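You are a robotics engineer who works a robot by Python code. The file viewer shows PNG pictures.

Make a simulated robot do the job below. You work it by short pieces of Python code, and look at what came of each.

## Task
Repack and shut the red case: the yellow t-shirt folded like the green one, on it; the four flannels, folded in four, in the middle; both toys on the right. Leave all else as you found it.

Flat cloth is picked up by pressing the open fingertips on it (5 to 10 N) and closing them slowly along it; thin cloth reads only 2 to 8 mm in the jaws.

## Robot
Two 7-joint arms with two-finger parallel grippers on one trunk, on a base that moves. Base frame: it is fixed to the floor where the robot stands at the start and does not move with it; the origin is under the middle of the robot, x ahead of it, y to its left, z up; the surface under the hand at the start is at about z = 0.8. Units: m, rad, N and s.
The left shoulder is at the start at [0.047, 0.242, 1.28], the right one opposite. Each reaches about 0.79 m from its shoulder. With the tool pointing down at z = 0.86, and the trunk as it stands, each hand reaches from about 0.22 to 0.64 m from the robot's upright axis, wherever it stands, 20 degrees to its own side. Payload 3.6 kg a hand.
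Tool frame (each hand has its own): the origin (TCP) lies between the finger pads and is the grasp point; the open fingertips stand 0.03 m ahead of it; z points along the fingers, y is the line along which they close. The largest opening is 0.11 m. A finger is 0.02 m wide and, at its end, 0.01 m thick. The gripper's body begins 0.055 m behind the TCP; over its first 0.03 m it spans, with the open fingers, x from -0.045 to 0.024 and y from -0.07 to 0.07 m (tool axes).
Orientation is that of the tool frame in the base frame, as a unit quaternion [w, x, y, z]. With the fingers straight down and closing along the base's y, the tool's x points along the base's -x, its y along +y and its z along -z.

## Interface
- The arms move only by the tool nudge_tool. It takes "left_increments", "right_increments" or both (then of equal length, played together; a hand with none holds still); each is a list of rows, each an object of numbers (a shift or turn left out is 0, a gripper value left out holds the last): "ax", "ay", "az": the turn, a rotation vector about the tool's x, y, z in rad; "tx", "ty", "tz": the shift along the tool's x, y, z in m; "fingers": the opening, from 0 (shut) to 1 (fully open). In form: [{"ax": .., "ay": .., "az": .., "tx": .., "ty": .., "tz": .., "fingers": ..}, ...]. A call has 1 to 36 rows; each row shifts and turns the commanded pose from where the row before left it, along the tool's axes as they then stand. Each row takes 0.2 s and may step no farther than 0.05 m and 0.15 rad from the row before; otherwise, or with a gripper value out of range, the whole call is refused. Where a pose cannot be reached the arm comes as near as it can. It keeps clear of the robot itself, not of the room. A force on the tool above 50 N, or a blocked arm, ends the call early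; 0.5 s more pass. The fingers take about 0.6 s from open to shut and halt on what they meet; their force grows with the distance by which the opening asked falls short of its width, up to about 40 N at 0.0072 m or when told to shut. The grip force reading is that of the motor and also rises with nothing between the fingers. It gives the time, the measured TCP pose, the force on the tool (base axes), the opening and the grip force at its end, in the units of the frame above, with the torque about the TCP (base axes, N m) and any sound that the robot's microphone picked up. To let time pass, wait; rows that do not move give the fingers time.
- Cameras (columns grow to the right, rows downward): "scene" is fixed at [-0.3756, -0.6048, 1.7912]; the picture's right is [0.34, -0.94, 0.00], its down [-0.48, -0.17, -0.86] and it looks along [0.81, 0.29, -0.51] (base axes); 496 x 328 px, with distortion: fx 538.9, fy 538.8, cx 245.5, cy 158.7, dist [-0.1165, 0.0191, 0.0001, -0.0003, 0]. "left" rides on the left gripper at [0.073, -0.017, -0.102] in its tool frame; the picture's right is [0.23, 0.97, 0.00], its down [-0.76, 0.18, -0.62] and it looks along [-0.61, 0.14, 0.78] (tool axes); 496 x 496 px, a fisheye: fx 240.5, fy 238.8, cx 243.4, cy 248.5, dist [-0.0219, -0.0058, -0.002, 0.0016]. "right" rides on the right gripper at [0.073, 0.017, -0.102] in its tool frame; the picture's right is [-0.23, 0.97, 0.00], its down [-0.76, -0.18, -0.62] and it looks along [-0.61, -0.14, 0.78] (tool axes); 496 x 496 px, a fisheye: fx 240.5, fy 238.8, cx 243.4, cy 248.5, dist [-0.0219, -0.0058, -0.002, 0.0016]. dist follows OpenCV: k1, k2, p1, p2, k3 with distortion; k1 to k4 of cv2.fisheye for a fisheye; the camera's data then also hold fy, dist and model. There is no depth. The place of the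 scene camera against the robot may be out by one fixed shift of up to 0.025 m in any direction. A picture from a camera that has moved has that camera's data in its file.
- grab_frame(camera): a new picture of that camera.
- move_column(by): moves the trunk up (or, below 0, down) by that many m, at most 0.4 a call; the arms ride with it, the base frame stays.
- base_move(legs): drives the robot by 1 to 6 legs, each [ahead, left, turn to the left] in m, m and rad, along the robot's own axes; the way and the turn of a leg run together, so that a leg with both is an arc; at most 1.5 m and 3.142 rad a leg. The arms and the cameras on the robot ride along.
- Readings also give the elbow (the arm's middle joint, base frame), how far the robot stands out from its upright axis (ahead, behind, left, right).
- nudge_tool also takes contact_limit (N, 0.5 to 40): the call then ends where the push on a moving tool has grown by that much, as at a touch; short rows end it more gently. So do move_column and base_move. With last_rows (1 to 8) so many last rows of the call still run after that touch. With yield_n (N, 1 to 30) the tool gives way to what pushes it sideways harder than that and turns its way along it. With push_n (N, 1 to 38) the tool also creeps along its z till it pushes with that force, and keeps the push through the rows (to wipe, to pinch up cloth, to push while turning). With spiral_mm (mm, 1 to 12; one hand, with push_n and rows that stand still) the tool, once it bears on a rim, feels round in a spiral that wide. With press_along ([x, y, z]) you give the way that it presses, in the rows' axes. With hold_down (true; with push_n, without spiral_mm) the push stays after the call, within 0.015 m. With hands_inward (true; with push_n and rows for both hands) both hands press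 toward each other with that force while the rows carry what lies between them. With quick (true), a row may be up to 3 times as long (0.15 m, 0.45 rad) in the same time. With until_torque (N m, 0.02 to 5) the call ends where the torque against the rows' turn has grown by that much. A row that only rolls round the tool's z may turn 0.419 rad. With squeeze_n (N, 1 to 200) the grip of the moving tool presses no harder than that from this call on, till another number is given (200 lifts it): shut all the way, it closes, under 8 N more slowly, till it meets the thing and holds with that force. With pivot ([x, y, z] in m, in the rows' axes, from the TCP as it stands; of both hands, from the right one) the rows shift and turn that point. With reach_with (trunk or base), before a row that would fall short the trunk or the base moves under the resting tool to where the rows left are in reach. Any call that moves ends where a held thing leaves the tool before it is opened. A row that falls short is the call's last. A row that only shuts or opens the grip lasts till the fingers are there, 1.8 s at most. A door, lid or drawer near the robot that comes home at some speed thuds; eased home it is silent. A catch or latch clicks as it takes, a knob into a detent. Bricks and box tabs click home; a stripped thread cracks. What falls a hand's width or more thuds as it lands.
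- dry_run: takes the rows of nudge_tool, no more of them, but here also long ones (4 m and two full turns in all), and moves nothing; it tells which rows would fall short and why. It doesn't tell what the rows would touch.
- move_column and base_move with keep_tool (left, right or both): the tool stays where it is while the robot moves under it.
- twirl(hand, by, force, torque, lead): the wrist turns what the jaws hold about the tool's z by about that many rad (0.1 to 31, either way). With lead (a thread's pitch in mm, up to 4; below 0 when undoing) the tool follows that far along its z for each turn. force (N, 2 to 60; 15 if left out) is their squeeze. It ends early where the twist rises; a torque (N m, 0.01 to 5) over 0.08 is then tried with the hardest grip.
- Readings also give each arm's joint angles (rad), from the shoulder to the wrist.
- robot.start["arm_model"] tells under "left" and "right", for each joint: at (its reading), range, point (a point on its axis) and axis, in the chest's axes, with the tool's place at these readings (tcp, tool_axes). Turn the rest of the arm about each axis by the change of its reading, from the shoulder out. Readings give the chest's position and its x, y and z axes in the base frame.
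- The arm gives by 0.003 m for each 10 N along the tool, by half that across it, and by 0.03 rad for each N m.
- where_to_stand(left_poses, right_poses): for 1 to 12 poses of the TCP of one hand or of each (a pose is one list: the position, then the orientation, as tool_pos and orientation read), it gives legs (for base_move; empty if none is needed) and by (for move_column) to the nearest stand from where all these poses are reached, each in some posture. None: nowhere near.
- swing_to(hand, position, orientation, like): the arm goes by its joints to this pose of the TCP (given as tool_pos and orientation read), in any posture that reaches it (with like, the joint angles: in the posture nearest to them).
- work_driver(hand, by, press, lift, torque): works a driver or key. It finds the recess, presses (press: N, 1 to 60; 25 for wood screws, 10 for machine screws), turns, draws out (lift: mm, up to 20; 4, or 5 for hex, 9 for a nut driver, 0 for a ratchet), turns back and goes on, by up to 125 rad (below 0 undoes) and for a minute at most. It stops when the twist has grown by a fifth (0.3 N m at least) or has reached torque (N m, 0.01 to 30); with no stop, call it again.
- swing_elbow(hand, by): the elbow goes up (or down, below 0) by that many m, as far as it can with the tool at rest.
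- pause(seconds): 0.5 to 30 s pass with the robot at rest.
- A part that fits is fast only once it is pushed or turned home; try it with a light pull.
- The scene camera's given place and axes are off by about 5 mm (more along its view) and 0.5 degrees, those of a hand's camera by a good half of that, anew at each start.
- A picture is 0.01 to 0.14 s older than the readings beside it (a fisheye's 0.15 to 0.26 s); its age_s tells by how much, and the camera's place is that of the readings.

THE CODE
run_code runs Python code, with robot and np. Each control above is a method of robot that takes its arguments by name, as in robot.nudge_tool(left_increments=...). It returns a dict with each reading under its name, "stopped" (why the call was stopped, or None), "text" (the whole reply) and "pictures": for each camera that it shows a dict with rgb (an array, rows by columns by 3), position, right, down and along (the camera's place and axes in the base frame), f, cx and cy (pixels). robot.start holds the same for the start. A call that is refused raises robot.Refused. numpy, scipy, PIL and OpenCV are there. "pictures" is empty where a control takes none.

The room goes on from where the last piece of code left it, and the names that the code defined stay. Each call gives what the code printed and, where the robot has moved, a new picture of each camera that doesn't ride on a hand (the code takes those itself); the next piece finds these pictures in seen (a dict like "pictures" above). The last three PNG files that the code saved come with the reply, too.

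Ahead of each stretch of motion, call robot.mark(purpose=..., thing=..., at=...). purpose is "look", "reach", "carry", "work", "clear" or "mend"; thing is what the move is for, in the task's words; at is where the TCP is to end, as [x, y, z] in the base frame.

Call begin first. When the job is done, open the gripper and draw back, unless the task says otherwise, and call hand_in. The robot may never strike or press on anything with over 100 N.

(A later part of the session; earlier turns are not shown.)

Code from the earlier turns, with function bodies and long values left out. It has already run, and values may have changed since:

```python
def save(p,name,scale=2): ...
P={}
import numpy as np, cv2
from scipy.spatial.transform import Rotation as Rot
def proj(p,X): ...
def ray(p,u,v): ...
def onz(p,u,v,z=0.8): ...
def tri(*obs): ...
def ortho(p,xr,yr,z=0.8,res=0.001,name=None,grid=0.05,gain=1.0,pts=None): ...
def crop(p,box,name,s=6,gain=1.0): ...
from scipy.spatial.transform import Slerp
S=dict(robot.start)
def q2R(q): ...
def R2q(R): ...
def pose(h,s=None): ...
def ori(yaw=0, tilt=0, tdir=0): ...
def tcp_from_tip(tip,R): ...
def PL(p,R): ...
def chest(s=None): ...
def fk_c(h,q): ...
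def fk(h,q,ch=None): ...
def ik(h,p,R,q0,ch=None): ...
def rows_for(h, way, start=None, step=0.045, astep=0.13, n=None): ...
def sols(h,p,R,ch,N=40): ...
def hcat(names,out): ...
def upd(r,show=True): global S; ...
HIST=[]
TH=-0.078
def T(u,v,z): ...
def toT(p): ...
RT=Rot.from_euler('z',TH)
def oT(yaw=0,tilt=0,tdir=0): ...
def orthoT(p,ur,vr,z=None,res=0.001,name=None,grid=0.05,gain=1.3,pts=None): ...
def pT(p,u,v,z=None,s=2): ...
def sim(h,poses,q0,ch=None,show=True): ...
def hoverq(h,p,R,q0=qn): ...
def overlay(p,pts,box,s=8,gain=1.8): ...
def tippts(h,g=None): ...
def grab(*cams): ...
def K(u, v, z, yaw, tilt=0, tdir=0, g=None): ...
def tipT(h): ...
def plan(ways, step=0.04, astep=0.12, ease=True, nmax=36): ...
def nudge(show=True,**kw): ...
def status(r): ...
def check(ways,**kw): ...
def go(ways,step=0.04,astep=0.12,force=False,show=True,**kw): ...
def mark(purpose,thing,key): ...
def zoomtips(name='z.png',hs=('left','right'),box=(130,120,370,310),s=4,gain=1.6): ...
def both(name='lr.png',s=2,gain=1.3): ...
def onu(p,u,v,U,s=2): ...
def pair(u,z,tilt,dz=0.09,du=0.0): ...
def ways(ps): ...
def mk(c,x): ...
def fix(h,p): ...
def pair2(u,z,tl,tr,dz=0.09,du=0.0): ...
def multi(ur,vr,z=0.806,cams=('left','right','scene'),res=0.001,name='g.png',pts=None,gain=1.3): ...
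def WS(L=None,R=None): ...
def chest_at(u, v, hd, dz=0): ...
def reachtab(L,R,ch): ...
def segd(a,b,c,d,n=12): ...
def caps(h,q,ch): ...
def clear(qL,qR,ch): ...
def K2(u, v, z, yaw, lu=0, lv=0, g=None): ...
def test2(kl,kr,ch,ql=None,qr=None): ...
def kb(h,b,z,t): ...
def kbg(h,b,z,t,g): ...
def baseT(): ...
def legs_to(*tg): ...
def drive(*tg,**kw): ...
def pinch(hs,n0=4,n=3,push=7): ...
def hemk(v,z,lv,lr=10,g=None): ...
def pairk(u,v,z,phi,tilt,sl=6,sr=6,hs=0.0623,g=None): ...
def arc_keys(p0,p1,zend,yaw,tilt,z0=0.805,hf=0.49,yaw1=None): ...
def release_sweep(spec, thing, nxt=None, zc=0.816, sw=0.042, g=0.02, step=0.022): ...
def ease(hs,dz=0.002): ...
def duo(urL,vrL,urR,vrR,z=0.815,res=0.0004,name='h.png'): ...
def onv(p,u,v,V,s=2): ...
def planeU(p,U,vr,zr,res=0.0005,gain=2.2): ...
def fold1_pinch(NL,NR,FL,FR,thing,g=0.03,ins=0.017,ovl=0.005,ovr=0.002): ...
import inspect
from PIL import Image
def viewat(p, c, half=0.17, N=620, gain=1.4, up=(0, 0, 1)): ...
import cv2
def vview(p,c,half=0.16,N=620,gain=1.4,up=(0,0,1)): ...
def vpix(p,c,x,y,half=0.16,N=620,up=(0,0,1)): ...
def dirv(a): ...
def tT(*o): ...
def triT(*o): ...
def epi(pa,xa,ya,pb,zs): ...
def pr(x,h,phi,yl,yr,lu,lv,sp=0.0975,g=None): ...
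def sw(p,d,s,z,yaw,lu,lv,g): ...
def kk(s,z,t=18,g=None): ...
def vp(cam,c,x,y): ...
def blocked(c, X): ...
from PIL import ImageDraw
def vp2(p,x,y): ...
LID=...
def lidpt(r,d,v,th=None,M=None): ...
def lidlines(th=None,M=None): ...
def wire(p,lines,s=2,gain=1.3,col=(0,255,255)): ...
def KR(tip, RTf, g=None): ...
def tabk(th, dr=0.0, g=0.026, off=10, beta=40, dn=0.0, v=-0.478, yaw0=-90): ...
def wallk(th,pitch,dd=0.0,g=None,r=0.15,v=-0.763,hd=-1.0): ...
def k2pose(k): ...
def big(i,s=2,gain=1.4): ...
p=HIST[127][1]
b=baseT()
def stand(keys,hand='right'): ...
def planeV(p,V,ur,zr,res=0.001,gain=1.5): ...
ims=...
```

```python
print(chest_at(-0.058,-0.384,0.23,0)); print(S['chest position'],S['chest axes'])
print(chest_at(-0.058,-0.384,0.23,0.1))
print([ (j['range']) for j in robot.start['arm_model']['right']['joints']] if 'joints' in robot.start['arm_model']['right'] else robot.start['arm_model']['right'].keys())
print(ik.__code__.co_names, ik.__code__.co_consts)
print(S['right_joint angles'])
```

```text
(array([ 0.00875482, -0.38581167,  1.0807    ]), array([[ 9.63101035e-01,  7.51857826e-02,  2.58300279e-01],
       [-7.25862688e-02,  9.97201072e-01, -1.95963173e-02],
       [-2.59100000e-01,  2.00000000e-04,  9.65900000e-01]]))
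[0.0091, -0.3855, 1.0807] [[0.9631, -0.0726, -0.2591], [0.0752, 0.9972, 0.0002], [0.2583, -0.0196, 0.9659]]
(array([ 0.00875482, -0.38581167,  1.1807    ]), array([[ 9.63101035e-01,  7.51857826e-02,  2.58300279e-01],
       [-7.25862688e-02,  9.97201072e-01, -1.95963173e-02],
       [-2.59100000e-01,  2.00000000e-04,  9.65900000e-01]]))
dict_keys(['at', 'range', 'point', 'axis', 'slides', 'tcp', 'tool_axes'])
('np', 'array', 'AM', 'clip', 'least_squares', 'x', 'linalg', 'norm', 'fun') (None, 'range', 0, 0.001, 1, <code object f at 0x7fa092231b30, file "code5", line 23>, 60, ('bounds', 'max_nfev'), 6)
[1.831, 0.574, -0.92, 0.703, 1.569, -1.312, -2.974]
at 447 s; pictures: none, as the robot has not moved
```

```python
print(np.round(robot.start['arm_model']['right']['range'],2).tolist())
def chest2(u,v,hd,up):
    f=up/0.2
    ah=0.0965+(0.0277-0.0965)*f; pit=15.0+(4.36-15.0)*f
    R=(Rot.from_euler('z',np.radians(hd)+TH)*Rot.from_euler('y',pit,degrees=True)).as_matrix()
    q=np.array([u,v])+ah*dirv(hd)
    return (np.array(T(q[0],q[1],1.081+up)),R)
def trace(h,keys,ch,q0=None,n=4):
    q=np.array(q0 if q0 is not None else S[h+'_joint angles']); out=[]
    prev=None
    for k in keys:
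        if prev is not None:
            sl=Slerp([0,1],Rot.concatenate([prev[1],k[1]]))
            for t in np.linspace(0,1,n+1)[1:-1]:
                r=ik(h,prev[0]+(k[0]-prev[0])*t,sl(t),q,ch); q=r[0]
        r=ik(h,k[0],k[1],q,ch); q=r[0]; prev=k
        print('  ',np.round(toT(k[0]+0.03*k[1].apply([0,0,1])),3),np.round(q,2),'err',np.round(r[1],4))
    return q
for st in ((0.018,-0.462,45,0.1),(0.018,-0.462,52,0.1)):
    print(st)
    ch=chest2(*st)
    trace('right',[K(0.76,-0.74,1.06,175,35,-5),K(0.815,-0.738,0.95,187,12,7),K(0.838,-0.734,0.815,187,11,7),K(0.80,-0.72,1.0,187,11,7),K(0.5,-0.45,1.0,215,11,35),K(0.34,-0.27,0.815,240,11,60),K(0.5,-0.45,1.0,215,11,35),K(0.81,-0.6,0.97,192,10,10),K(0.838,-0.594,0.815,192,9,10)],ch)
```

```text
[[-1.15, 2.97], [-0.4, 2.57], [-2.57, 2.57], [0.03, 2.51], [-2.86, 2.86], [-2.86, 2.86], [-3.0, 3.0]]
(0.018, -0.462, 45, 0.1)
   [ 0.76 -0.74  1.06] [ 0.63  0.77  0.98  1.79  1.46 -2.86 -2.02] err 0.0002
   [ 0.815 -0.738  0.95 ] [ 0.72  0.97  0.66  1.04  1.23 -2.39 -2.51] err 0.0
   [ 0.838 -0.734  0.815] [ 0.76  0.96  0.43  0.57  0.96 -1.69 -2.93] err 0.0
   [ 0.8  -0.72  1.  ] [ 0.88  0.92  0.68  1.15  1.45 -2.86 -2.17] err 0.0001
   [ 0.5  -0.45  1.  ] [ 0.58  1.23 -0.12  2.5   2.44 -2.51 -1.01] err 0.0001
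   [ 0.34  -0.27   0.815] [ 0.49  0.35 -0.84  2.24  1.52 -2.66 -1.25] err 0.0
   [ 0.5  -0.45  1.  ] [ 0.67  1.35 -0.25  2.5   2.3  -2.27 -1.17] err 0.0
   [ 0.81 -0.6   0.97] [ 0.81  0.99  0.16  1.21  1.65 -2.48 -2.06] err 0.0
   [ 0.838 -0.594  0.815] [ 0.82  0.86  0.03  0.78  1.18 -1.79 -2.59] err 0.0
(0.018, -0.462, 52, 0.1)
   [ 0.76 -0.74  1.06] [ 0.4   0.85  1.25  1.78  1.54 -2.86 -2.02] err 0.0002
   [ 0.815 -0.738  0.95 ] [ 0.42  1.04  0.96  1.05  1.29 -2.39 -2.54] err 0.0
   [ 0.838 -0.734  0.815] [ 0.47  1.03  0.72  0.61  1.02 -1.71 -2.95] err 0.0
   [ 0.8  -0.72  1.  ] [ 0.39  1.11  0.92  1.17  1.66 -2.72 -2.17] err 0.0
   [ 0.5  -0.45  1.  ] [-0.44  1.37  0.88  2.51  2.33 -2.23 -1.27] err 0.0163
   [ 0.34  -0.27   0.815] [-1.15  2.57  0.73  2.39  1.23 -1.11 -1.  ] err 0.029
   [ 0.5  -0.45  1.  ] [ 0.39  2.27 -0.4   2.51  2.05 -1.02 -1.87] err 0.0162
   [ 0.81 -0.6   0.97] [ 0.26  1.82 -0.43  1.27  2.25 -1.38 -2.44] err 0.0
   [ 0.838 -0.594  0.815] [ 0.55  1.25 -0.37  0.88  1.72 -1.49 -2.55] err 0.0
at 447 s; pictures: none, as the robot has not moved
```

```python
kl=[tabk(3,dr=0.005,g=0.022,dn=-0.002),tabk(-1.0,dr=0.005,g=0.022,dn=-0.002)]
kr=[K(0.76,-0.75,1.05,182,43,2,g=0.06),K(0.755,-0.74,1.05,172,36,-8,g=0.055)]
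mark('work','lid of the red case',kl[-1])
r=go({'left':kl,'right':kr},step=0.008)
print(S['text'][-700:])
grab('scene','left','right'); both()
```

```text
t 449.7 stopped: None
  left tip [ 0.4148 -0.4785  0.9081] F [-0.9, 0.9, 17.6] gap 0.0237 8.7 q [1.61, 0.29, -1.93, 2.27, 0.14, -1.6, 0.61]
  right tip [ 0.7546 -0.7399  1.0498] F [0.1, 0.3, -0.4] gap 0.0555 0.1 q [1.98, 0.37, -1.05, 0.48, 1.46, -1.59, -2.48]
  ["left joints allow a turn about the tool's z of: [4.712, -4.014]", "right joints allow a turn about the tool's z of: [5.411, -0.524]", 'heard: click']
741]
right_orientation: [0.033, 0.946, -0.105, 0.307]
right_contact_force: [0.1, 0.3, -0.4]
right_wrist_torque: [-0.04, -0.03, 0.0]
right_finger_gap: 0.0555
right_gripper_force: 0.1
right_joint angles: [1.979, 0.367, -1.052, 0.478, 1.461, -1.588, -2.475]
right_elbow: [0.2972, -0.7381, 1.1341]
left joints allow a turn about the tool's z of: [4.712, -4.014]
right joints allow a turn about the tool's z of: [5.411, -0.524]
trunk travel left (down, up): [-0.194, 0.569]
robot x, y, heading: [-0.0874, -0.378, -0.074]
stands out: [0.82, 0.31, 0.38, 0.41]
chest position: [0.008, -0.385, 1.0809]
chest axes: [[0.9635, -0.0726, -0.2578], [0.0751, 0.9972, -0.0001], [0.2571, -0.0193, 0.9662]]
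heard: click
at 450 s; pictures: scene, lr.png
```

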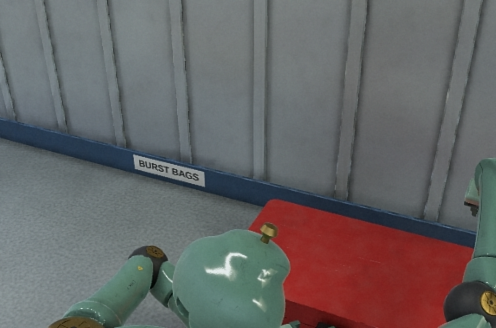

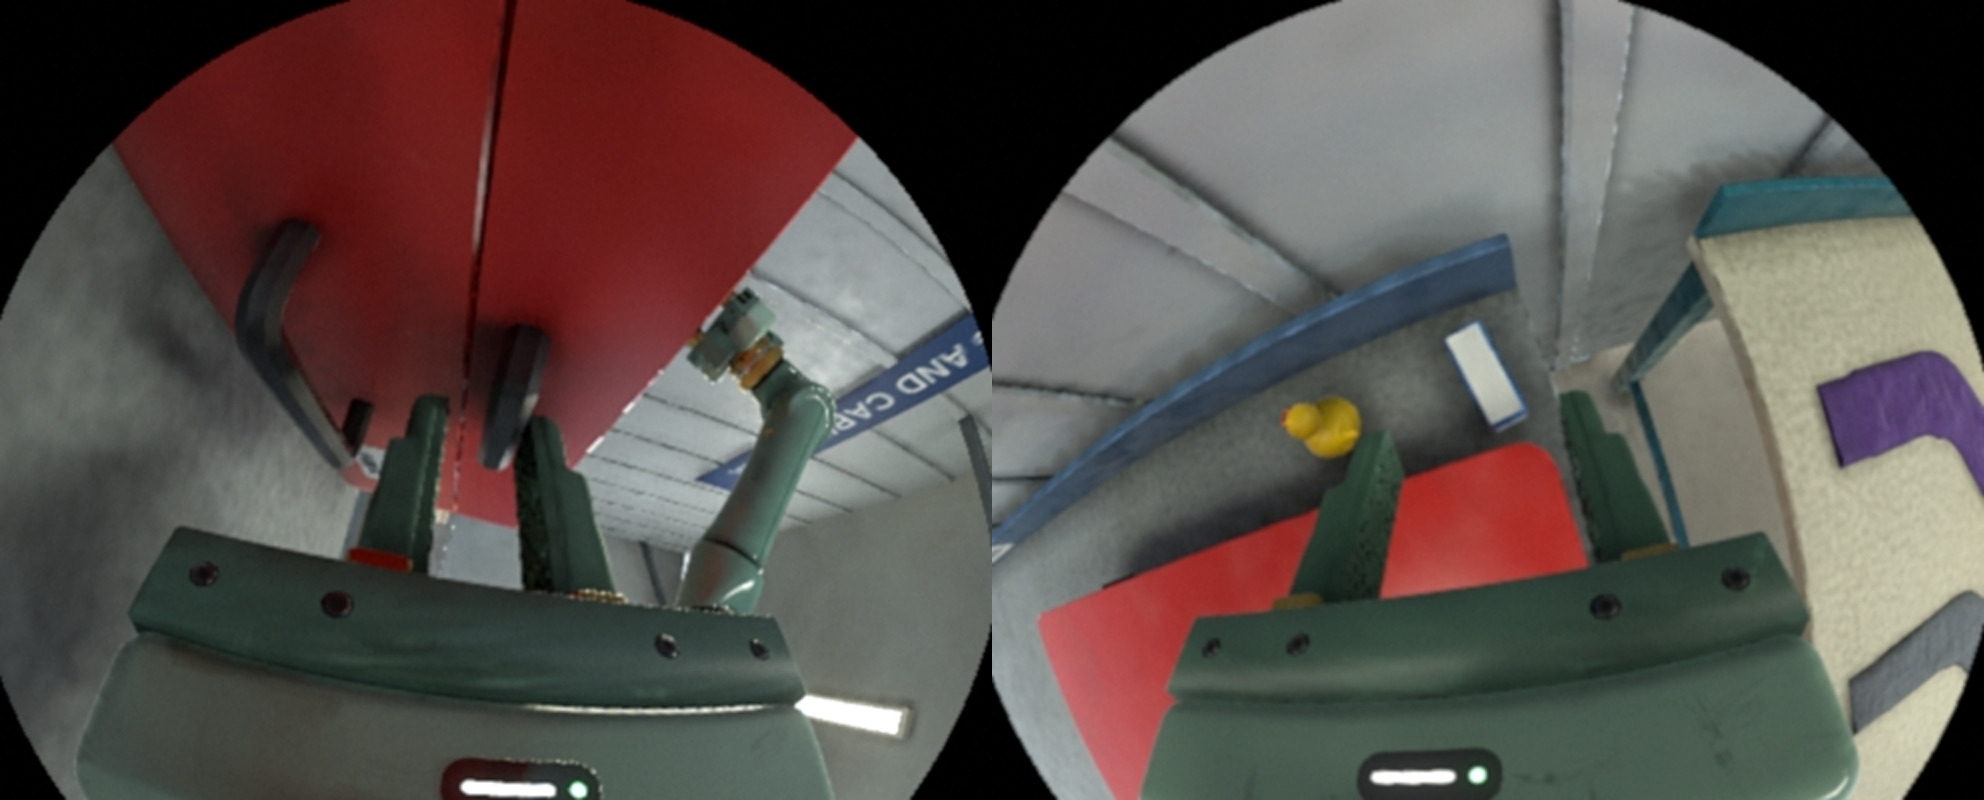

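```python
LID.update(ts=0.015,tt=0.009)
kl=[tabk(0,dr=0.008,g=0.026,dn=-0.006),tabk(0.5,dr=0.035,g=0.026,dn=-0.006),K(0.36,-0.36,0.96,-130,70,-40,g=0.03),K(0.36,-0.22,0.99,-125,55,-35,g=0.03)]
mark('clear','lid of the red case',kl[-1])
go({'left':kl},step=0.035)
robot.mark(purpose='reach',thing='toy bus',at=[float(x) for x in T(0.835,-0.735,0.845)])
r=robot.move_column(by=0.1,keep_tool='right'); upd(r)
print(r['text'][-600:]); print(tipT('left'),tipT('right'))
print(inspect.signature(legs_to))
```

```text
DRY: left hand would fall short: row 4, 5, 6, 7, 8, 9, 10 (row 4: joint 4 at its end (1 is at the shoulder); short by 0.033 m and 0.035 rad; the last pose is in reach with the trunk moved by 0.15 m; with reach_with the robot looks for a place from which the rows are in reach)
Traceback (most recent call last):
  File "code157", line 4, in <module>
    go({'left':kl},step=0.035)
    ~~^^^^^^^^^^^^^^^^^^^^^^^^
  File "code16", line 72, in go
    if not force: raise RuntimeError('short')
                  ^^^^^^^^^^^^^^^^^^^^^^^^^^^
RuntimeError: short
at 450 s; pictures: scene
```

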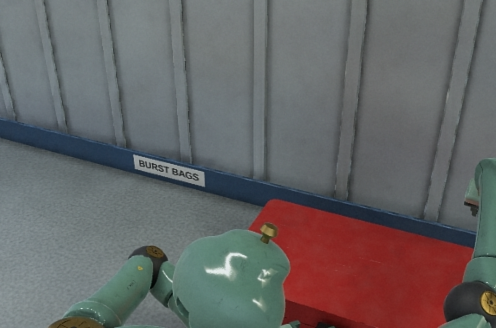

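```python
kl=[tabk(0,dr=0.008,g=0.026,dn=-0.006),tabk(0.5,dr=0.033,g=0.026,dn=-0.006),K(0.385,-0.44,0.965,-130,58,-40,g=0.03),K(0.41,-0.30,1.01,-125,32,-35,g=0.03)]
mark('clear','lid of the red case',kl[-1])
go({'left':kl},step=0.035)
robot.mark(purpose='reach',thing='toy bus',at=[float(x) for x in T(0.835,-0.735,0.845)])
r=robot.move_column(by=0.1,keep_tool='right'); upd(r)
print(r['text'][-500:]); print(tipT('left'),tipT('right'))
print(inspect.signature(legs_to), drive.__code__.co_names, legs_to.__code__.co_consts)
```

```text
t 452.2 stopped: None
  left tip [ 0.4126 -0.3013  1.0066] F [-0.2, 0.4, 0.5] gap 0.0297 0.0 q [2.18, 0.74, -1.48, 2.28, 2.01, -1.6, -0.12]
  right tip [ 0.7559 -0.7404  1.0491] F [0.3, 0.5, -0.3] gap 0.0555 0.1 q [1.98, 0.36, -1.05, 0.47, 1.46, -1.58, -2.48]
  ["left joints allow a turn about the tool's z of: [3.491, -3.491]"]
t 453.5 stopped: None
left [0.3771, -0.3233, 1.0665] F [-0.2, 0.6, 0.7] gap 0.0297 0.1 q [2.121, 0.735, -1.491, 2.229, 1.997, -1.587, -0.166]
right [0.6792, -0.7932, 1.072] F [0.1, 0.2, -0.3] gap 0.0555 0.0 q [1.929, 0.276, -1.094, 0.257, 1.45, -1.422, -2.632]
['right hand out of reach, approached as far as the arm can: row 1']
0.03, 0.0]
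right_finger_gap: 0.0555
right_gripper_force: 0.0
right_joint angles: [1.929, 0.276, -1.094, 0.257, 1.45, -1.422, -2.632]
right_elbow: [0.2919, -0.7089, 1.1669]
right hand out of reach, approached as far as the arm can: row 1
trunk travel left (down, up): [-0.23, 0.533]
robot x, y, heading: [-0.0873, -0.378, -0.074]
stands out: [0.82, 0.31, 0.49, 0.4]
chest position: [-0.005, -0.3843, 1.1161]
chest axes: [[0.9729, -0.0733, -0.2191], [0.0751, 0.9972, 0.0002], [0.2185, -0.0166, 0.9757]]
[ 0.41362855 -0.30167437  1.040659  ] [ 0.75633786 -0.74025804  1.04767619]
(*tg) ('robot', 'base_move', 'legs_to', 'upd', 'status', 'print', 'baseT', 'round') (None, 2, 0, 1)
at 453 s; pictures: scene
```

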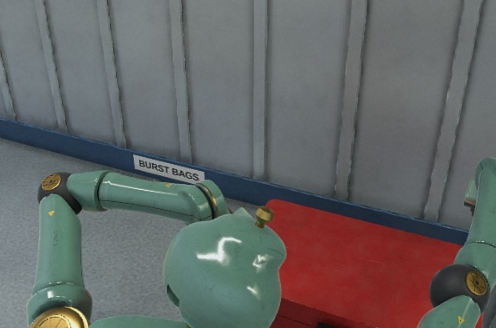

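```python
r=robot.move_column(by=0.065); upd(r)
print(S['chest position'],tipT('left'),tipT('right'))
def arc_leg(u,v,hd):
    b=baseT(); th=np.radians(hd-b[2]); h=np.radians(b[2])
    d=np.array([u-b[0],v-b[1]]); d=np.array([d@[np.cos(h),np.sin(h)],d@[-np.sin(h),np.cos(h)]])
    if abs(th)<1e-3: return [float(d[0]),float(d[1]),float(th)]
    V=np.array([[np.sin(th),-(1-np.cos(th))],[1-np.cos(th),np.sin(th)]])/th
    a=np.linalg.solve(V,d); return [float(a[0]),float(a[1]),float(th)]
leg=arc_leg(0.016,-0.458,45); print(leg)
r=robot.base_move(legs=[leg],keep_tool='right'); upd(r)
print(r['text'][-400:]); print(baseT(),tipT('left'),tipT('right'),r['stopped'])
grab('scene','left','right'); both()
```

```text
t 454.8 stopped: None
left [0.3776, -0.3237, 1.1313] F [0.0, 0.3, 0.5] gap 0.0297 0.1 q [1.99, 0.716, -1.449, 2.147, 1.981, -1.618, -0.223]
right [0.6584, -0.7908, 1.179] F [0.2, 0.3, -0.2] gap 0.0555 0.2 q [1.911, 0.243, -0.881, 0.216, 1.246, -1.428, -2.662]
['the right hand was carried 0.021 m aside']
[-0.0283, -0.3828, 1.1804] [ 0.4141582  -0.30203419  1.105459  ] [ 0.73686466 -0.73964962  1.15579945]
[0.04045072640146282, -0.0994667973628756, 0.7813981633974484]
t 461.8 stopped: None
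left [0.2683, -0.0921, 1.1324] F [-0.5, 0.3, 0.7] gap 0.0297 0.0 q [1.99, 0.717, -1.449, 2.149, 1.983, -1.618, -0.223]
right [0.6601, -0.786, 1.1811] F [-0.3, 0.5, 0.0] gap 0.0555 0.1 q [1.4, 2.079, -0.927, 1.834, 1.845, -1.613, -1.909]
0555
right_gripper_force: 0.1
right_joint angles: [1.4, 2.079, -0.927, 1.834, 1.845, -1.613, -1.909]
right_elbow: [0.2939, -0.8841, 1.236]
trunk travel left (down, up): [-0.294, 0.469]
robot x, y, heading: [-0.0163, -0.4573, 0.712]
stands out: [0.49, 0.31, 0.49, 0.73]
chest position: [0.0248, -0.4223, 1.1806]
chest axes: [[0.7463, 0.6477, -0.1532], [-0.6555, 0.7552, 0.0], [0.1157, 0.1004, 0.9882]]
[ 1.93828017e-02 -4.57179710e-01  4.52636658e+01] [ 0.28970204 -0.06815814  1.1065898 ] [ 0.73835222 -0.734352    1.15799695] None
at 462 s; pictures: scene, lr.png
```

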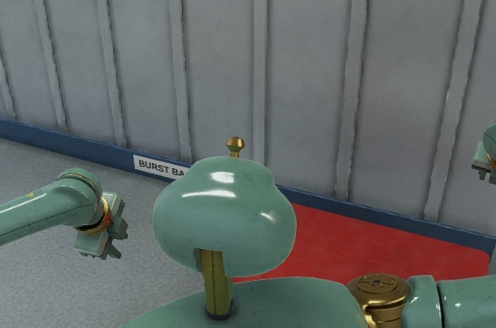

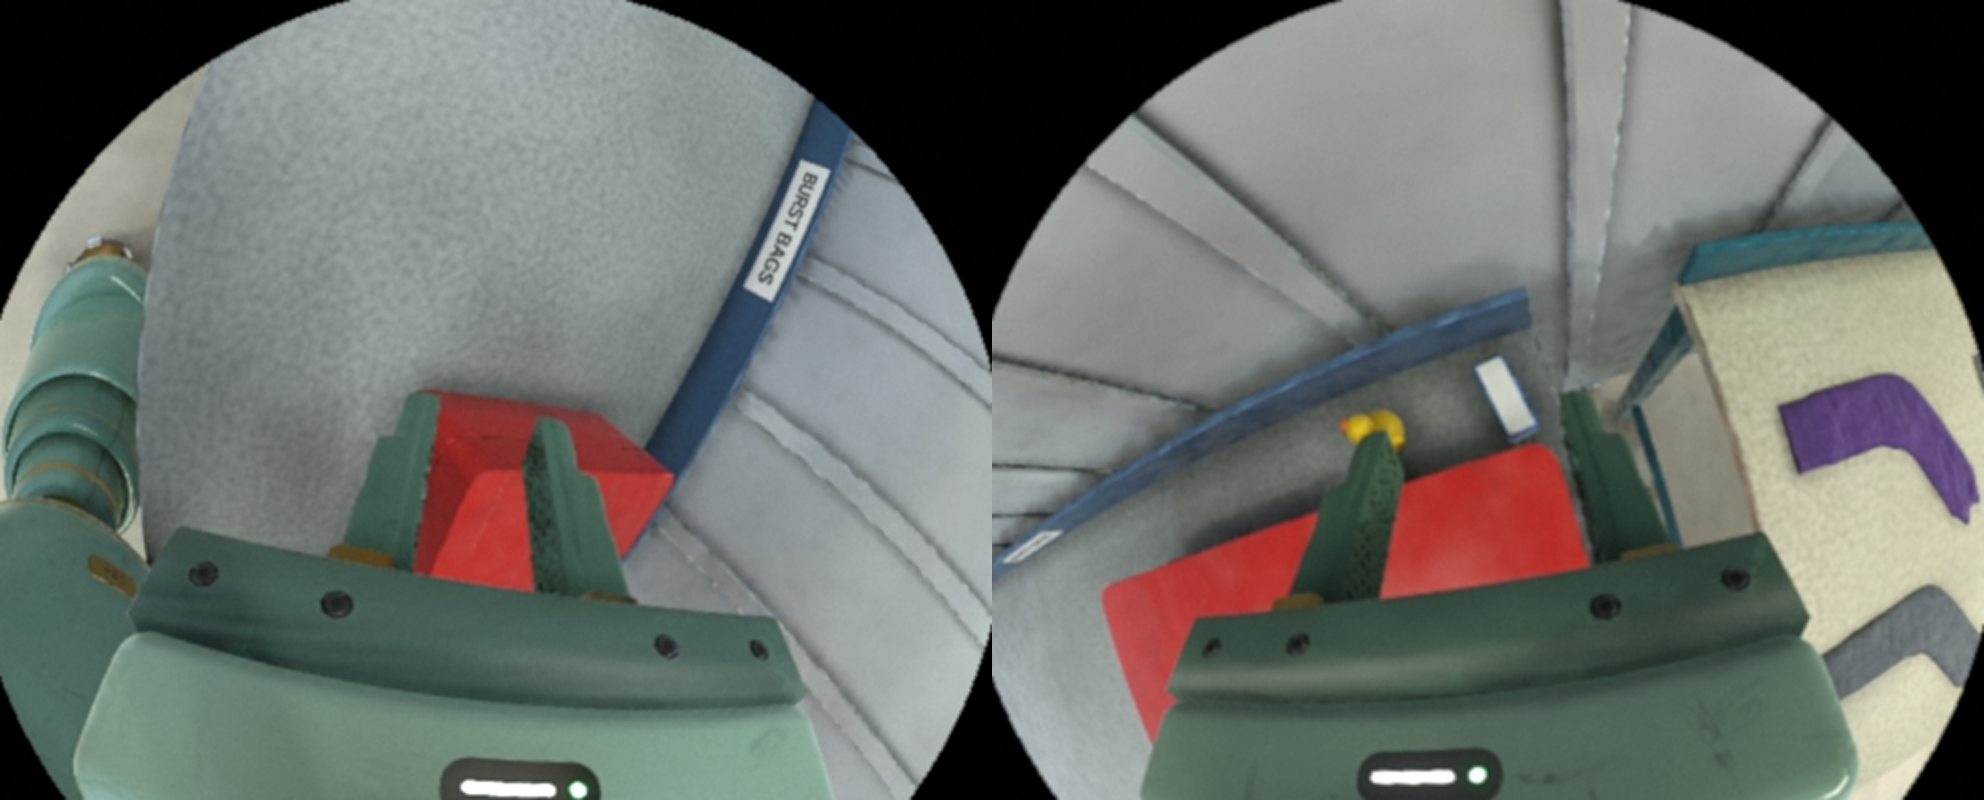

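```python
pr_=[h[1] for h in HIST if h[0]=='right']
for p in pr_[-3:]: print(np.round(toT(p['position']),3))
ims=[orthoT(p,(0.74,0.93),(-0.79,-0.53),z=0.835,res=0.0004,name='o%d.png'%i) for i,p in enumerate(pr_[-3:])]
hcat(['o0.png','o1.png','o2.png'],'g.png')
check({'right':[K(0.80,-0.736,1.02,180,18,0,g=0.055),K(0.822,-0.735,0.90,185,11,5),K(0.838,-0.733,0.816,185,11,5)]})
```

```text
[ 0.724 -0.788  1.197]
[ 0.738 -0.757  1.205]
[ 0.712 -0.752  1.312]
10 rows: every row is in reach
at 462 s; pictures: scene, o1.png, o2.png, g.png
```

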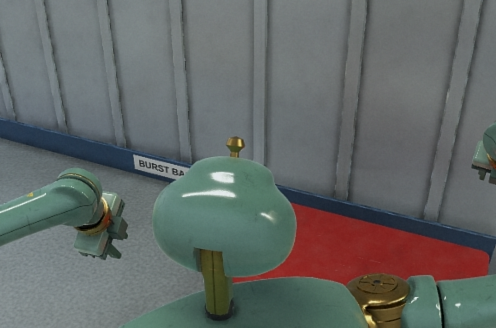

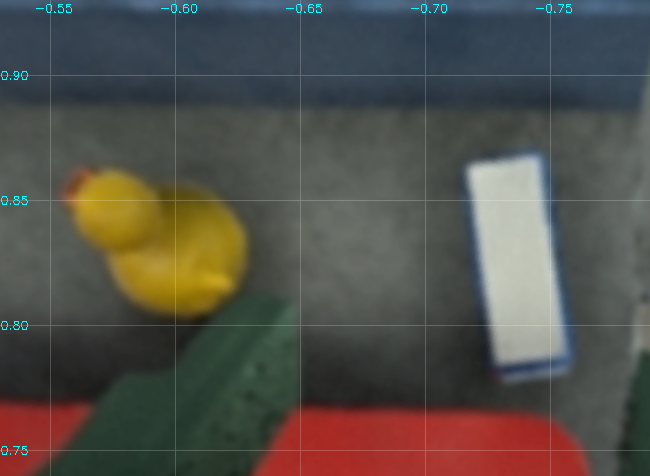

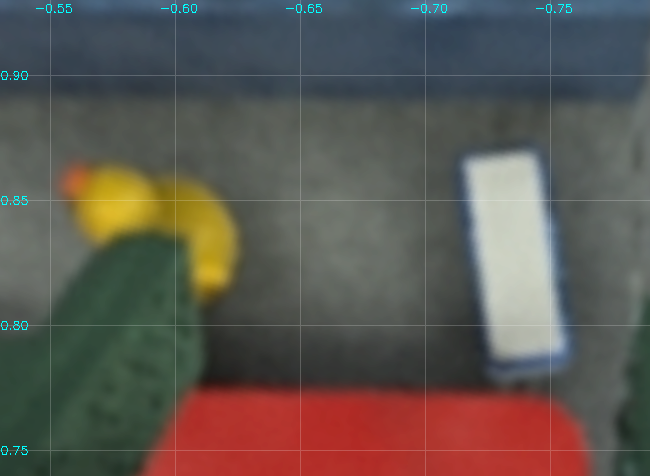

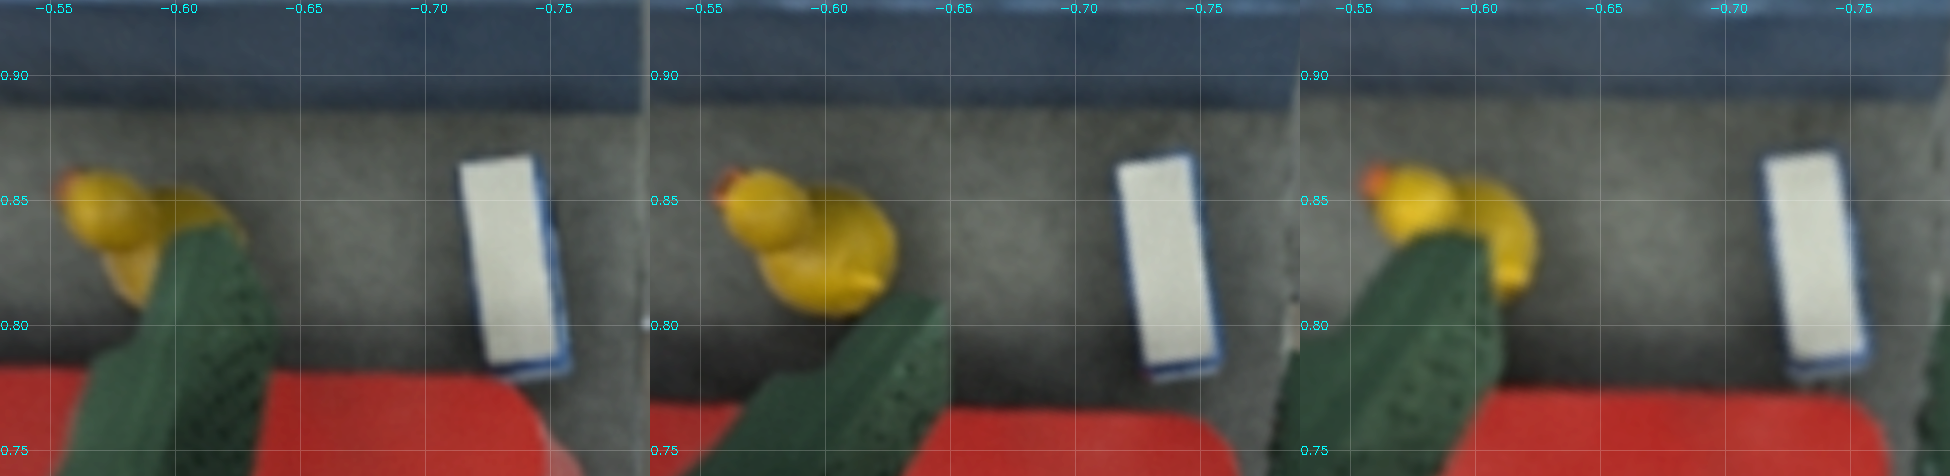

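```python
kr=[K(0.80,-0.736,1.02,181,17,2,g=0.055),K(0.83,-0.7355,0.885,187,10,7,g=0.055)]
mark('reach','toy bus',K(0.838,-0.735,0.814,187,10,7))
go({'right':kr},step=0.04)
grab('right'); save(P['right'],'r.png')
orthoT(P['right'],(0.74,0.93),(-0.79,-0.53),z=0.835,res=0.0003,name='o1.png')
print(toT(P['right']['position']))
```

```text
t 464.1 stopped: None
  left tip [ 0.2898 -0.0683  1.1067] F [-0.6, 0.4, 0.7] gap 0.0297 0.0 q [1.99, 0.72, -1.45, 2.15, 1.98, -1.62, -0.22]
  right tip [ 0.8296 -0.7347  0.8846] F [-0.1, 0.4, 0.0] gap 0.0555 0.1 q [1.14, 1.44, -1.16, 0.78, 2.06, -1.45, -2.74]
  ["right joints allow a turn about the tool's z of: [5.76, -0.175]"]
[ 0.88666213 -0.74742286  1.03011899]
at 464 s; pictures: scene, r.png, o1.png
```

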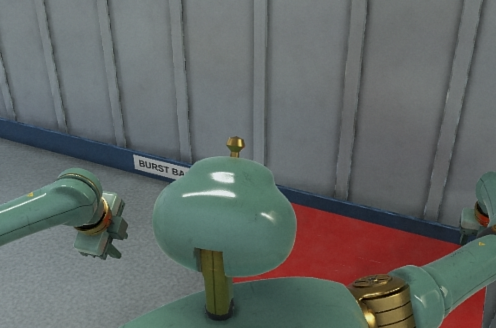

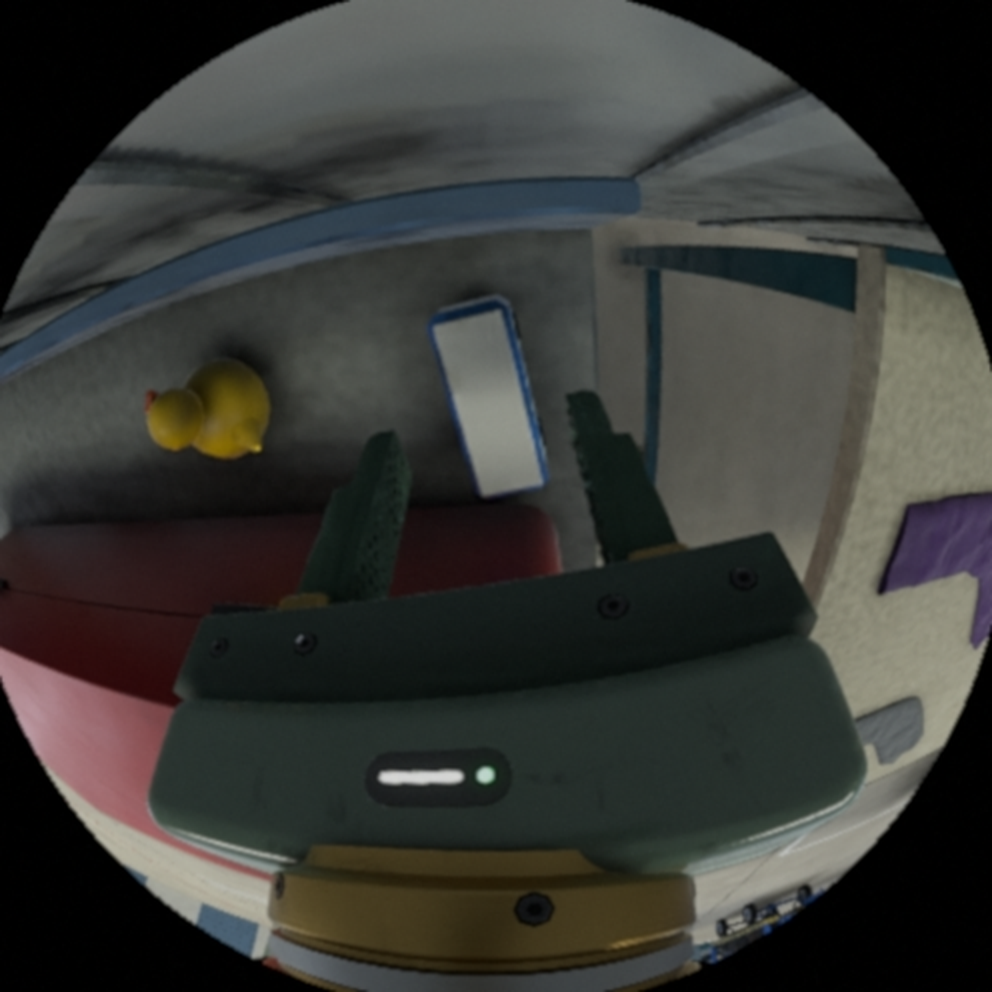

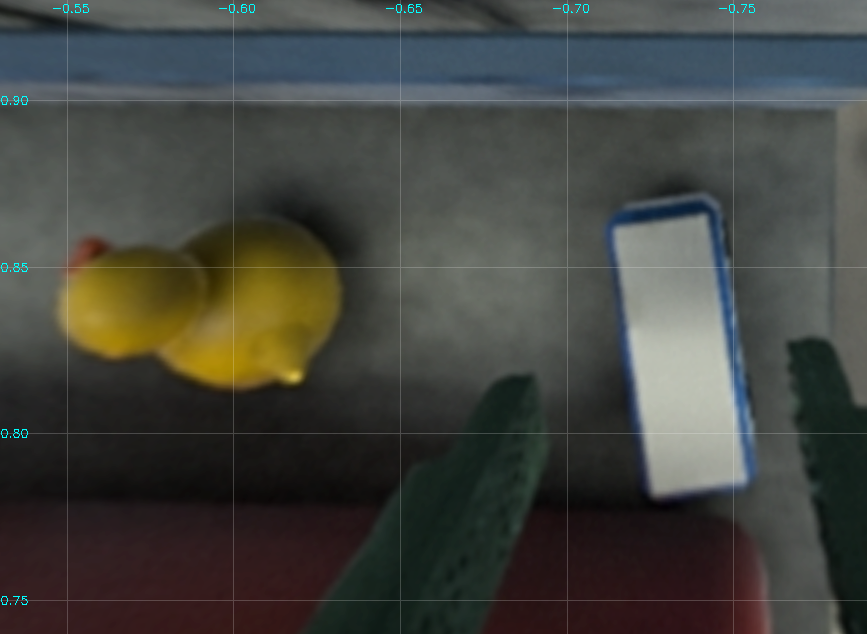

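```python
go({'right':[K(0.835,-0.7335,0.85,187.5,10,7.5,g=0.055),K(0.837,-0.733,0.814,187.5,10,7.5,g=0.055)]},step=0.02,contact_limit=6)
if S['stopped'] is None:
    robot.mark(purpose='work',thing='toy bus',at=list(map(float,S['right_tool_pos'])))
    nudge(right_increments=[{'fingers':0.0}],squeeze_n=18)
grab('right'); save(P['right'],'r.png')
```

```text
t 467.9 stopped: None
  left tip [ 0.2899 -0.0682  1.1066] F [-0.7, 0.5, 0.7] gap 0.0297 0.0 q [1.99, 0.72, -1.45, 2.15, 1.98, -1.62, -0.22]
  right tip [ 0.8365 -0.7332  0.8149] F [0.1, 0.3, -0.1] gap 0.0555 0.0 q [1.04, 1.25, -1.14, 0.49, 2.07, -1.31, -2.93]
  ["right joints allow a turn about the tool's z of: [5.934, 0.0]"]
t 469.6 stopped: None
  left tip [ 0.29   -0.0682  1.1066] F [-0.5, 0.4, 0.8] gap 0.0297 0.0 q [1.99, 0.72, -1.45, 2.15, 1.98, -1.62, -0.22]
  right tip [ 0.8365 -0.7334  0.8149] F [0.0, 0.3, -0.3] gap 0.0336 16.1 q [1.05, 1.24, -1.14, 0.48, 2.06, -1.32, -2.94]
  ["right joints allow a turn about the tool's z of: [5.934, 0.0]"]
at 470 s; pictures: scene, r.png
```

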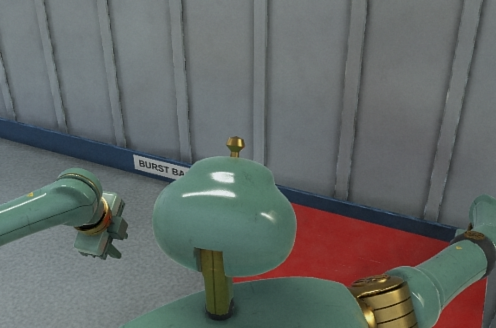

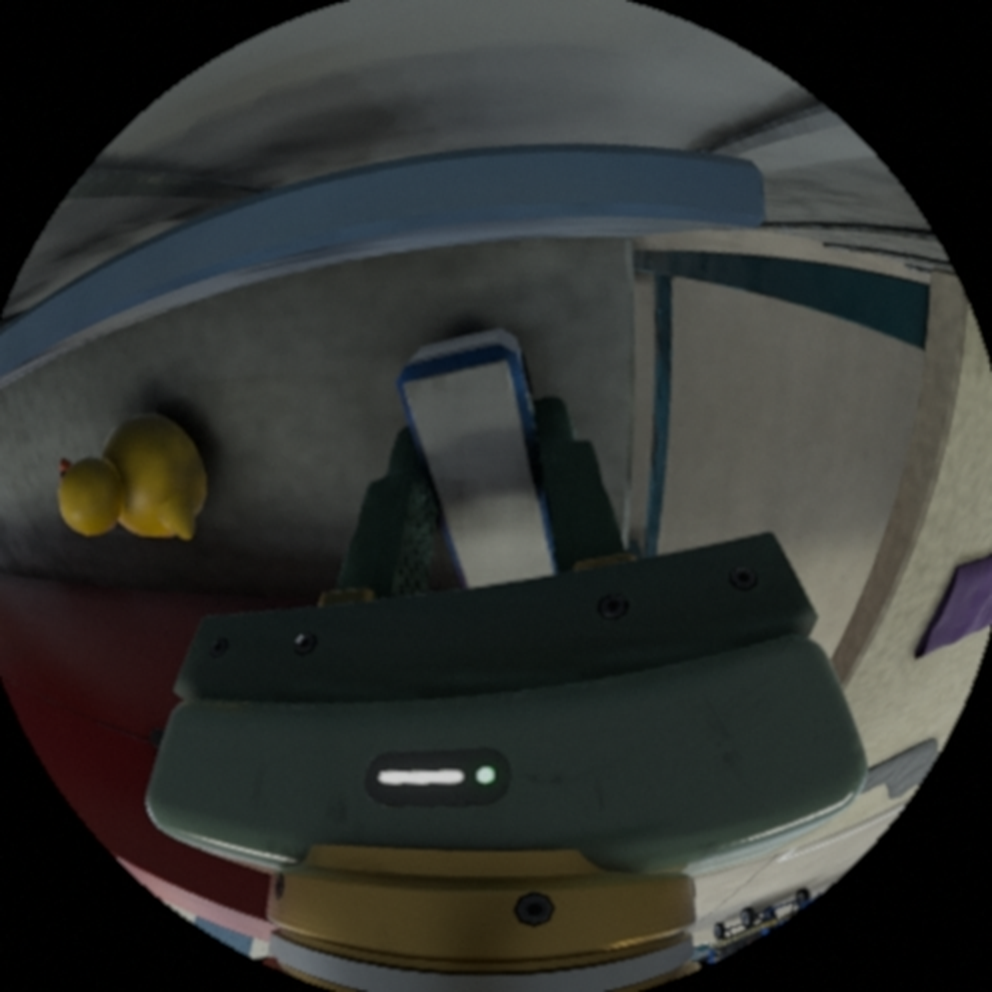

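```python
kr=[K(0.834,-0.733,0.88,187,10,7),K(0.822,-0.728,0.975,187,10,7),K(0.76,-0.66,1.01,193,10,13),K(0.60,-0.45,1.01,212,10,32),K(0.42,-0.29,0.995,228,10,48),K(0.347,-0.26,0.93,230,10,50),K(0.34,-0.26,0.83,230,10,50)]
check({'right':kr+[K(0.34,-0.26,0.814,230,10,50)]},step=0.045)
mark('carry','toy bus',K(0.34,-0.26,0.814,230,10,50))
go({'right':kr},step=0.04)
```

```text
25 rows: every row is in reach
t 475.2 stopped: None
  left tip [ 0.2899 -0.0679  1.1067] F [-0.5, 0.3, 0.8] gap 0.0297 0.0 q [1.99, 0.72, -1.45, 2.15, 1.98, -1.62, -0.22]
  right tip [ 0.3396 -0.2604  0.8283] F [0.0, 0.4, -0.6] gap 0.0336 16.1 q [1.16, 0.55, -1.49, 2.22, 1.57, -2.06, -0.93]
  ["right joints allow a turn about the tool's z of: [3.84, -1.92]"]
at 475 s; pictures: scene
```

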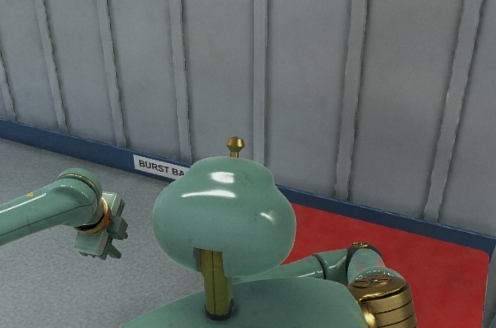

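```python
go({'right':[K(0.34,-0.26,0.811,230,10,50)]},step=0.006,contact_limit=3)
zb=tipT('right')[2]; BUS=tipT('right').copy()
kr=[K(0.335,-0.266,0.86,230,10,50,g=0.058),K(0.35,-0.27,0.94,230,10,50,g=0.065),K(0.43,-0.29,0.99,226,10,46,g=0.075),K(0.62,-0.44,1.0,208,10,28,g=0.08),K(0.795,-0.583,0.975,192,10,12,g=0.08),K(0.829,-0.5935,0.89,190,10,10,g=0.08)]
mark('clear','toy bus',kr[1])
nudge(right_increments=[{'fingers':0.4},{'fingers':0.52}],show=False)
mark('reach','toy duck',K(0.837,-0.5935,0.813,190,10,10))
go({'right':kr},step=0.042)
grab('left','right'); both()
orthoT(P['right'],(0.74,0.93),(-0.72,-0.48),z=0.822,res=0.0003,name='o1.png')
```

```text
t 476.4 stopped: None
  left tip [ 0.2897 -0.068   1.1067] F [-0.6, 0.3, 0.8] gap 0.0297 0.1 q [1.99, 0.72, -1.45, 2.15, 1.98, -1.62, -0.22]
  right tip [ 0.3404 -0.2591  0.8121] F [0.1, 0.1, 1.3] gap 0.0336 15.7 q [1.12, 0.55, -1.49, 2.18, 1.51, -2.02, -0.99]
  ["right joints allow a turn about the tool's z of: [4.014, -1.92]"]
t 481.9 stopped: None
  left tip [ 0.2898 -0.0681  1.1065] F [-0.4, 0.4, 0.6] gap 0.0297 0.1 q [1.99, 0.72, -1.45, 2.15, 1.98, -1.62, -0.22]
  right tip [ 0.8289 -0.5947  0.8889] F [-0.2, 0.4, -0.1] gap 0.0804 0.1 q [1.2, 1.3, -1.09, 1.02, 1.88, -1.56, -2.36]
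  ["right joints allow a turn about the tool's z of: [5.411, -0.524]"]
at 482 s; pictures: scene, lr.png, o1.png
```

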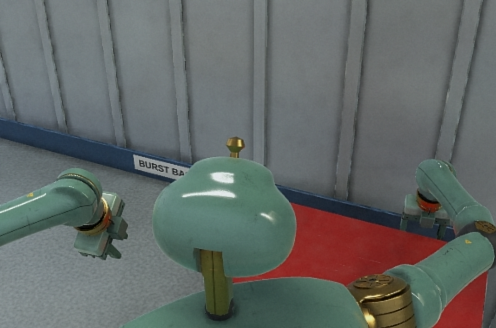

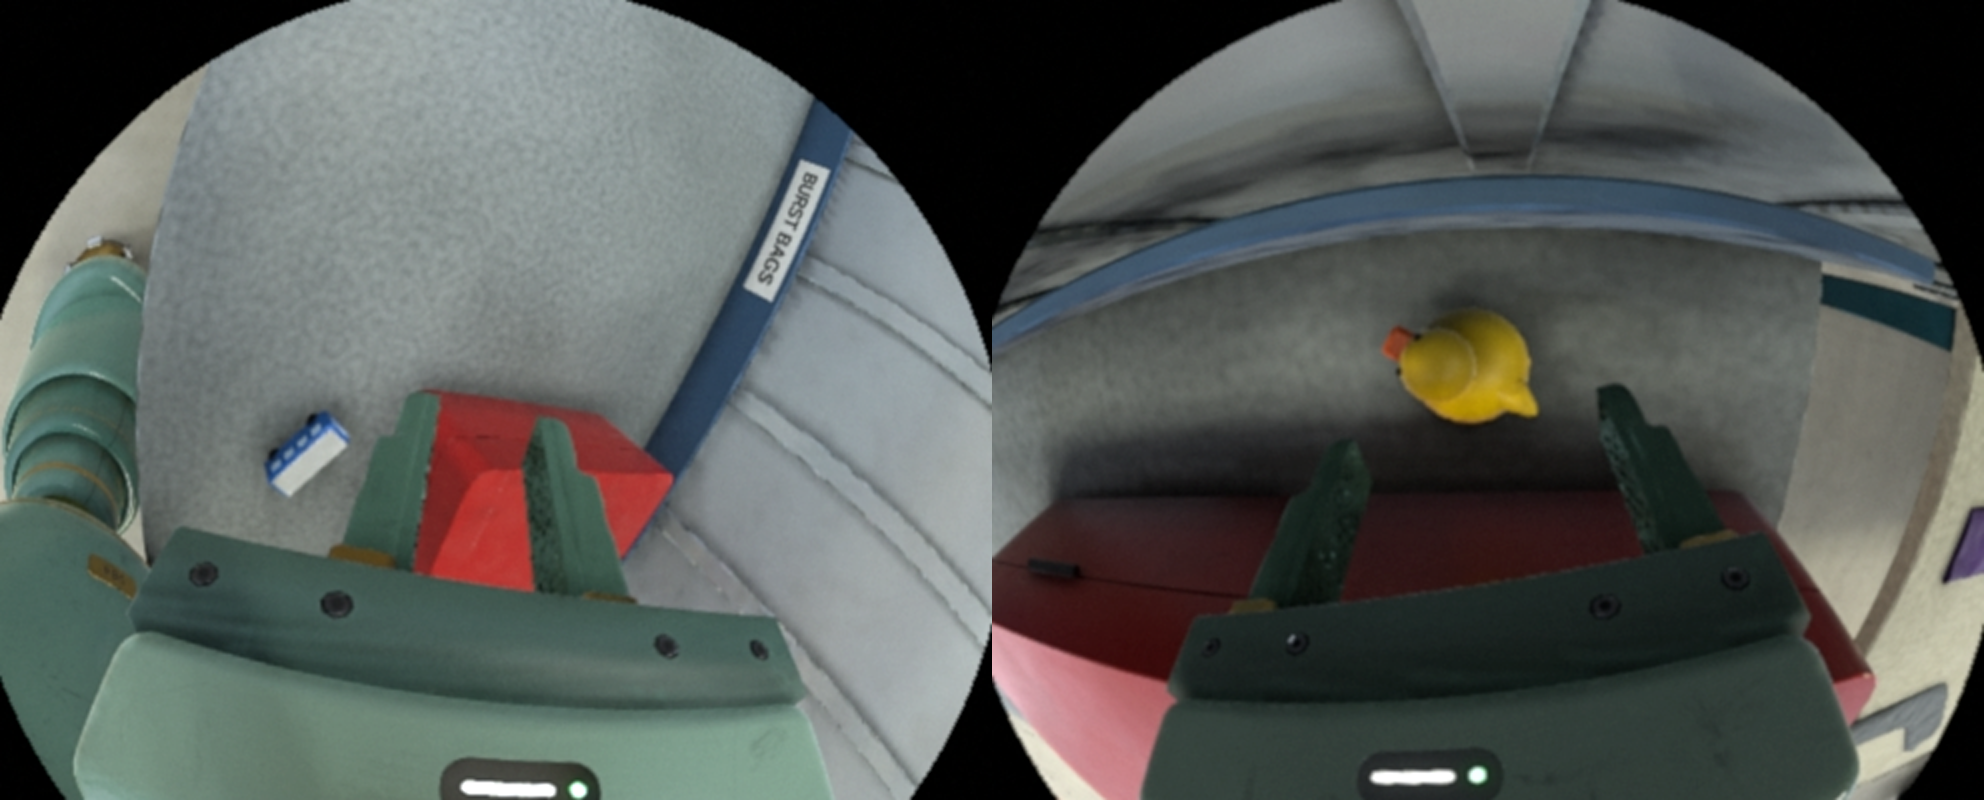

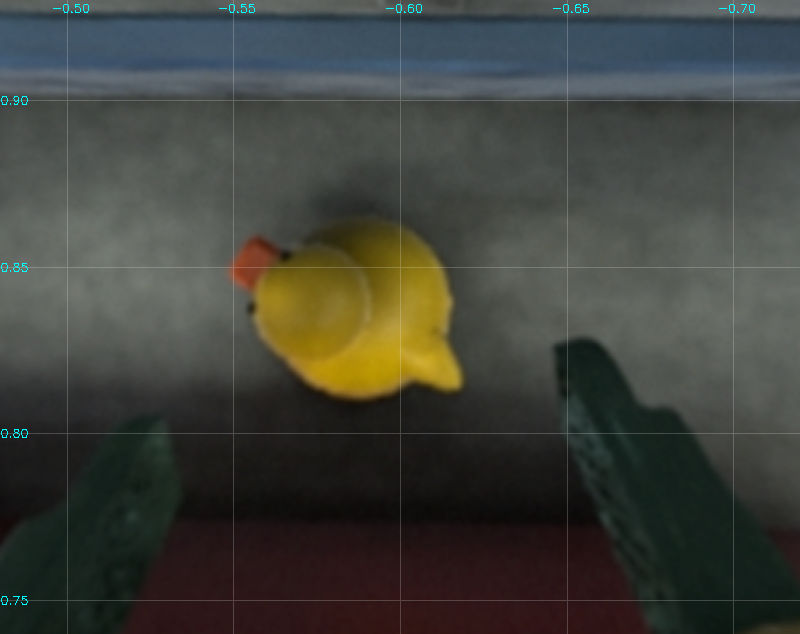

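```python
go({'right':[K(0.836,-0.590,0.85,190,10,10,g=0.078),K(0.839,-0.589,0.812,190,10,10,g=0.078)]},step=0.02,contact_limit=6)
if S['stopped'] is None:
    robot.mark(purpose='work',thing='toy duck',at=list(map(float,S['right_tool_pos'])))
    nudge(right_increments=[{'fingers':0.0}],squeeze_n=10)
grab('right'); save(P['right'],'r.png')
```

```text
t 485.4 stopped: None
  left tip [ 0.2901 -0.0681  1.1065] F [-0.4, 0.0, 0.6] gap 0.0297 0.0 q [1.99, 0.72, -1.45, 2.15, 1.98, -1.62, -0.22]
  right tip [ 0.8389 -0.5882  0.8123] F [0.1, 0.5, 0.0] gap 0.0774 0.0 q [1.1, 1.15, -1.08, 0.78, 1.81, -1.37, -2.53]
  ["right joints allow a turn about the tool's z of: [5.585, -0.349]"]
t 487.3 stopped: None
  left tip [ 0.2901 -0.0681  1.1065] F [-0.2, 0.2, 0.7] gap 0.0297 0.1 q [1.99, 0.72, -1.45, 2.15, 1.98, -1.62, -0.22]
  right tip [ 0.8389 -0.5887  0.8124] F [-0.1, 0.4, 0.0] gap 0.0534 9.4 q [1.1, 1.14, -1.08, 0.78, 1.81, -1.38, -2.53]
  ["right joints allow a turn about the tool's z of: [5.585, -0.349]"]
at 487 s; pictures: scene, r.png
```

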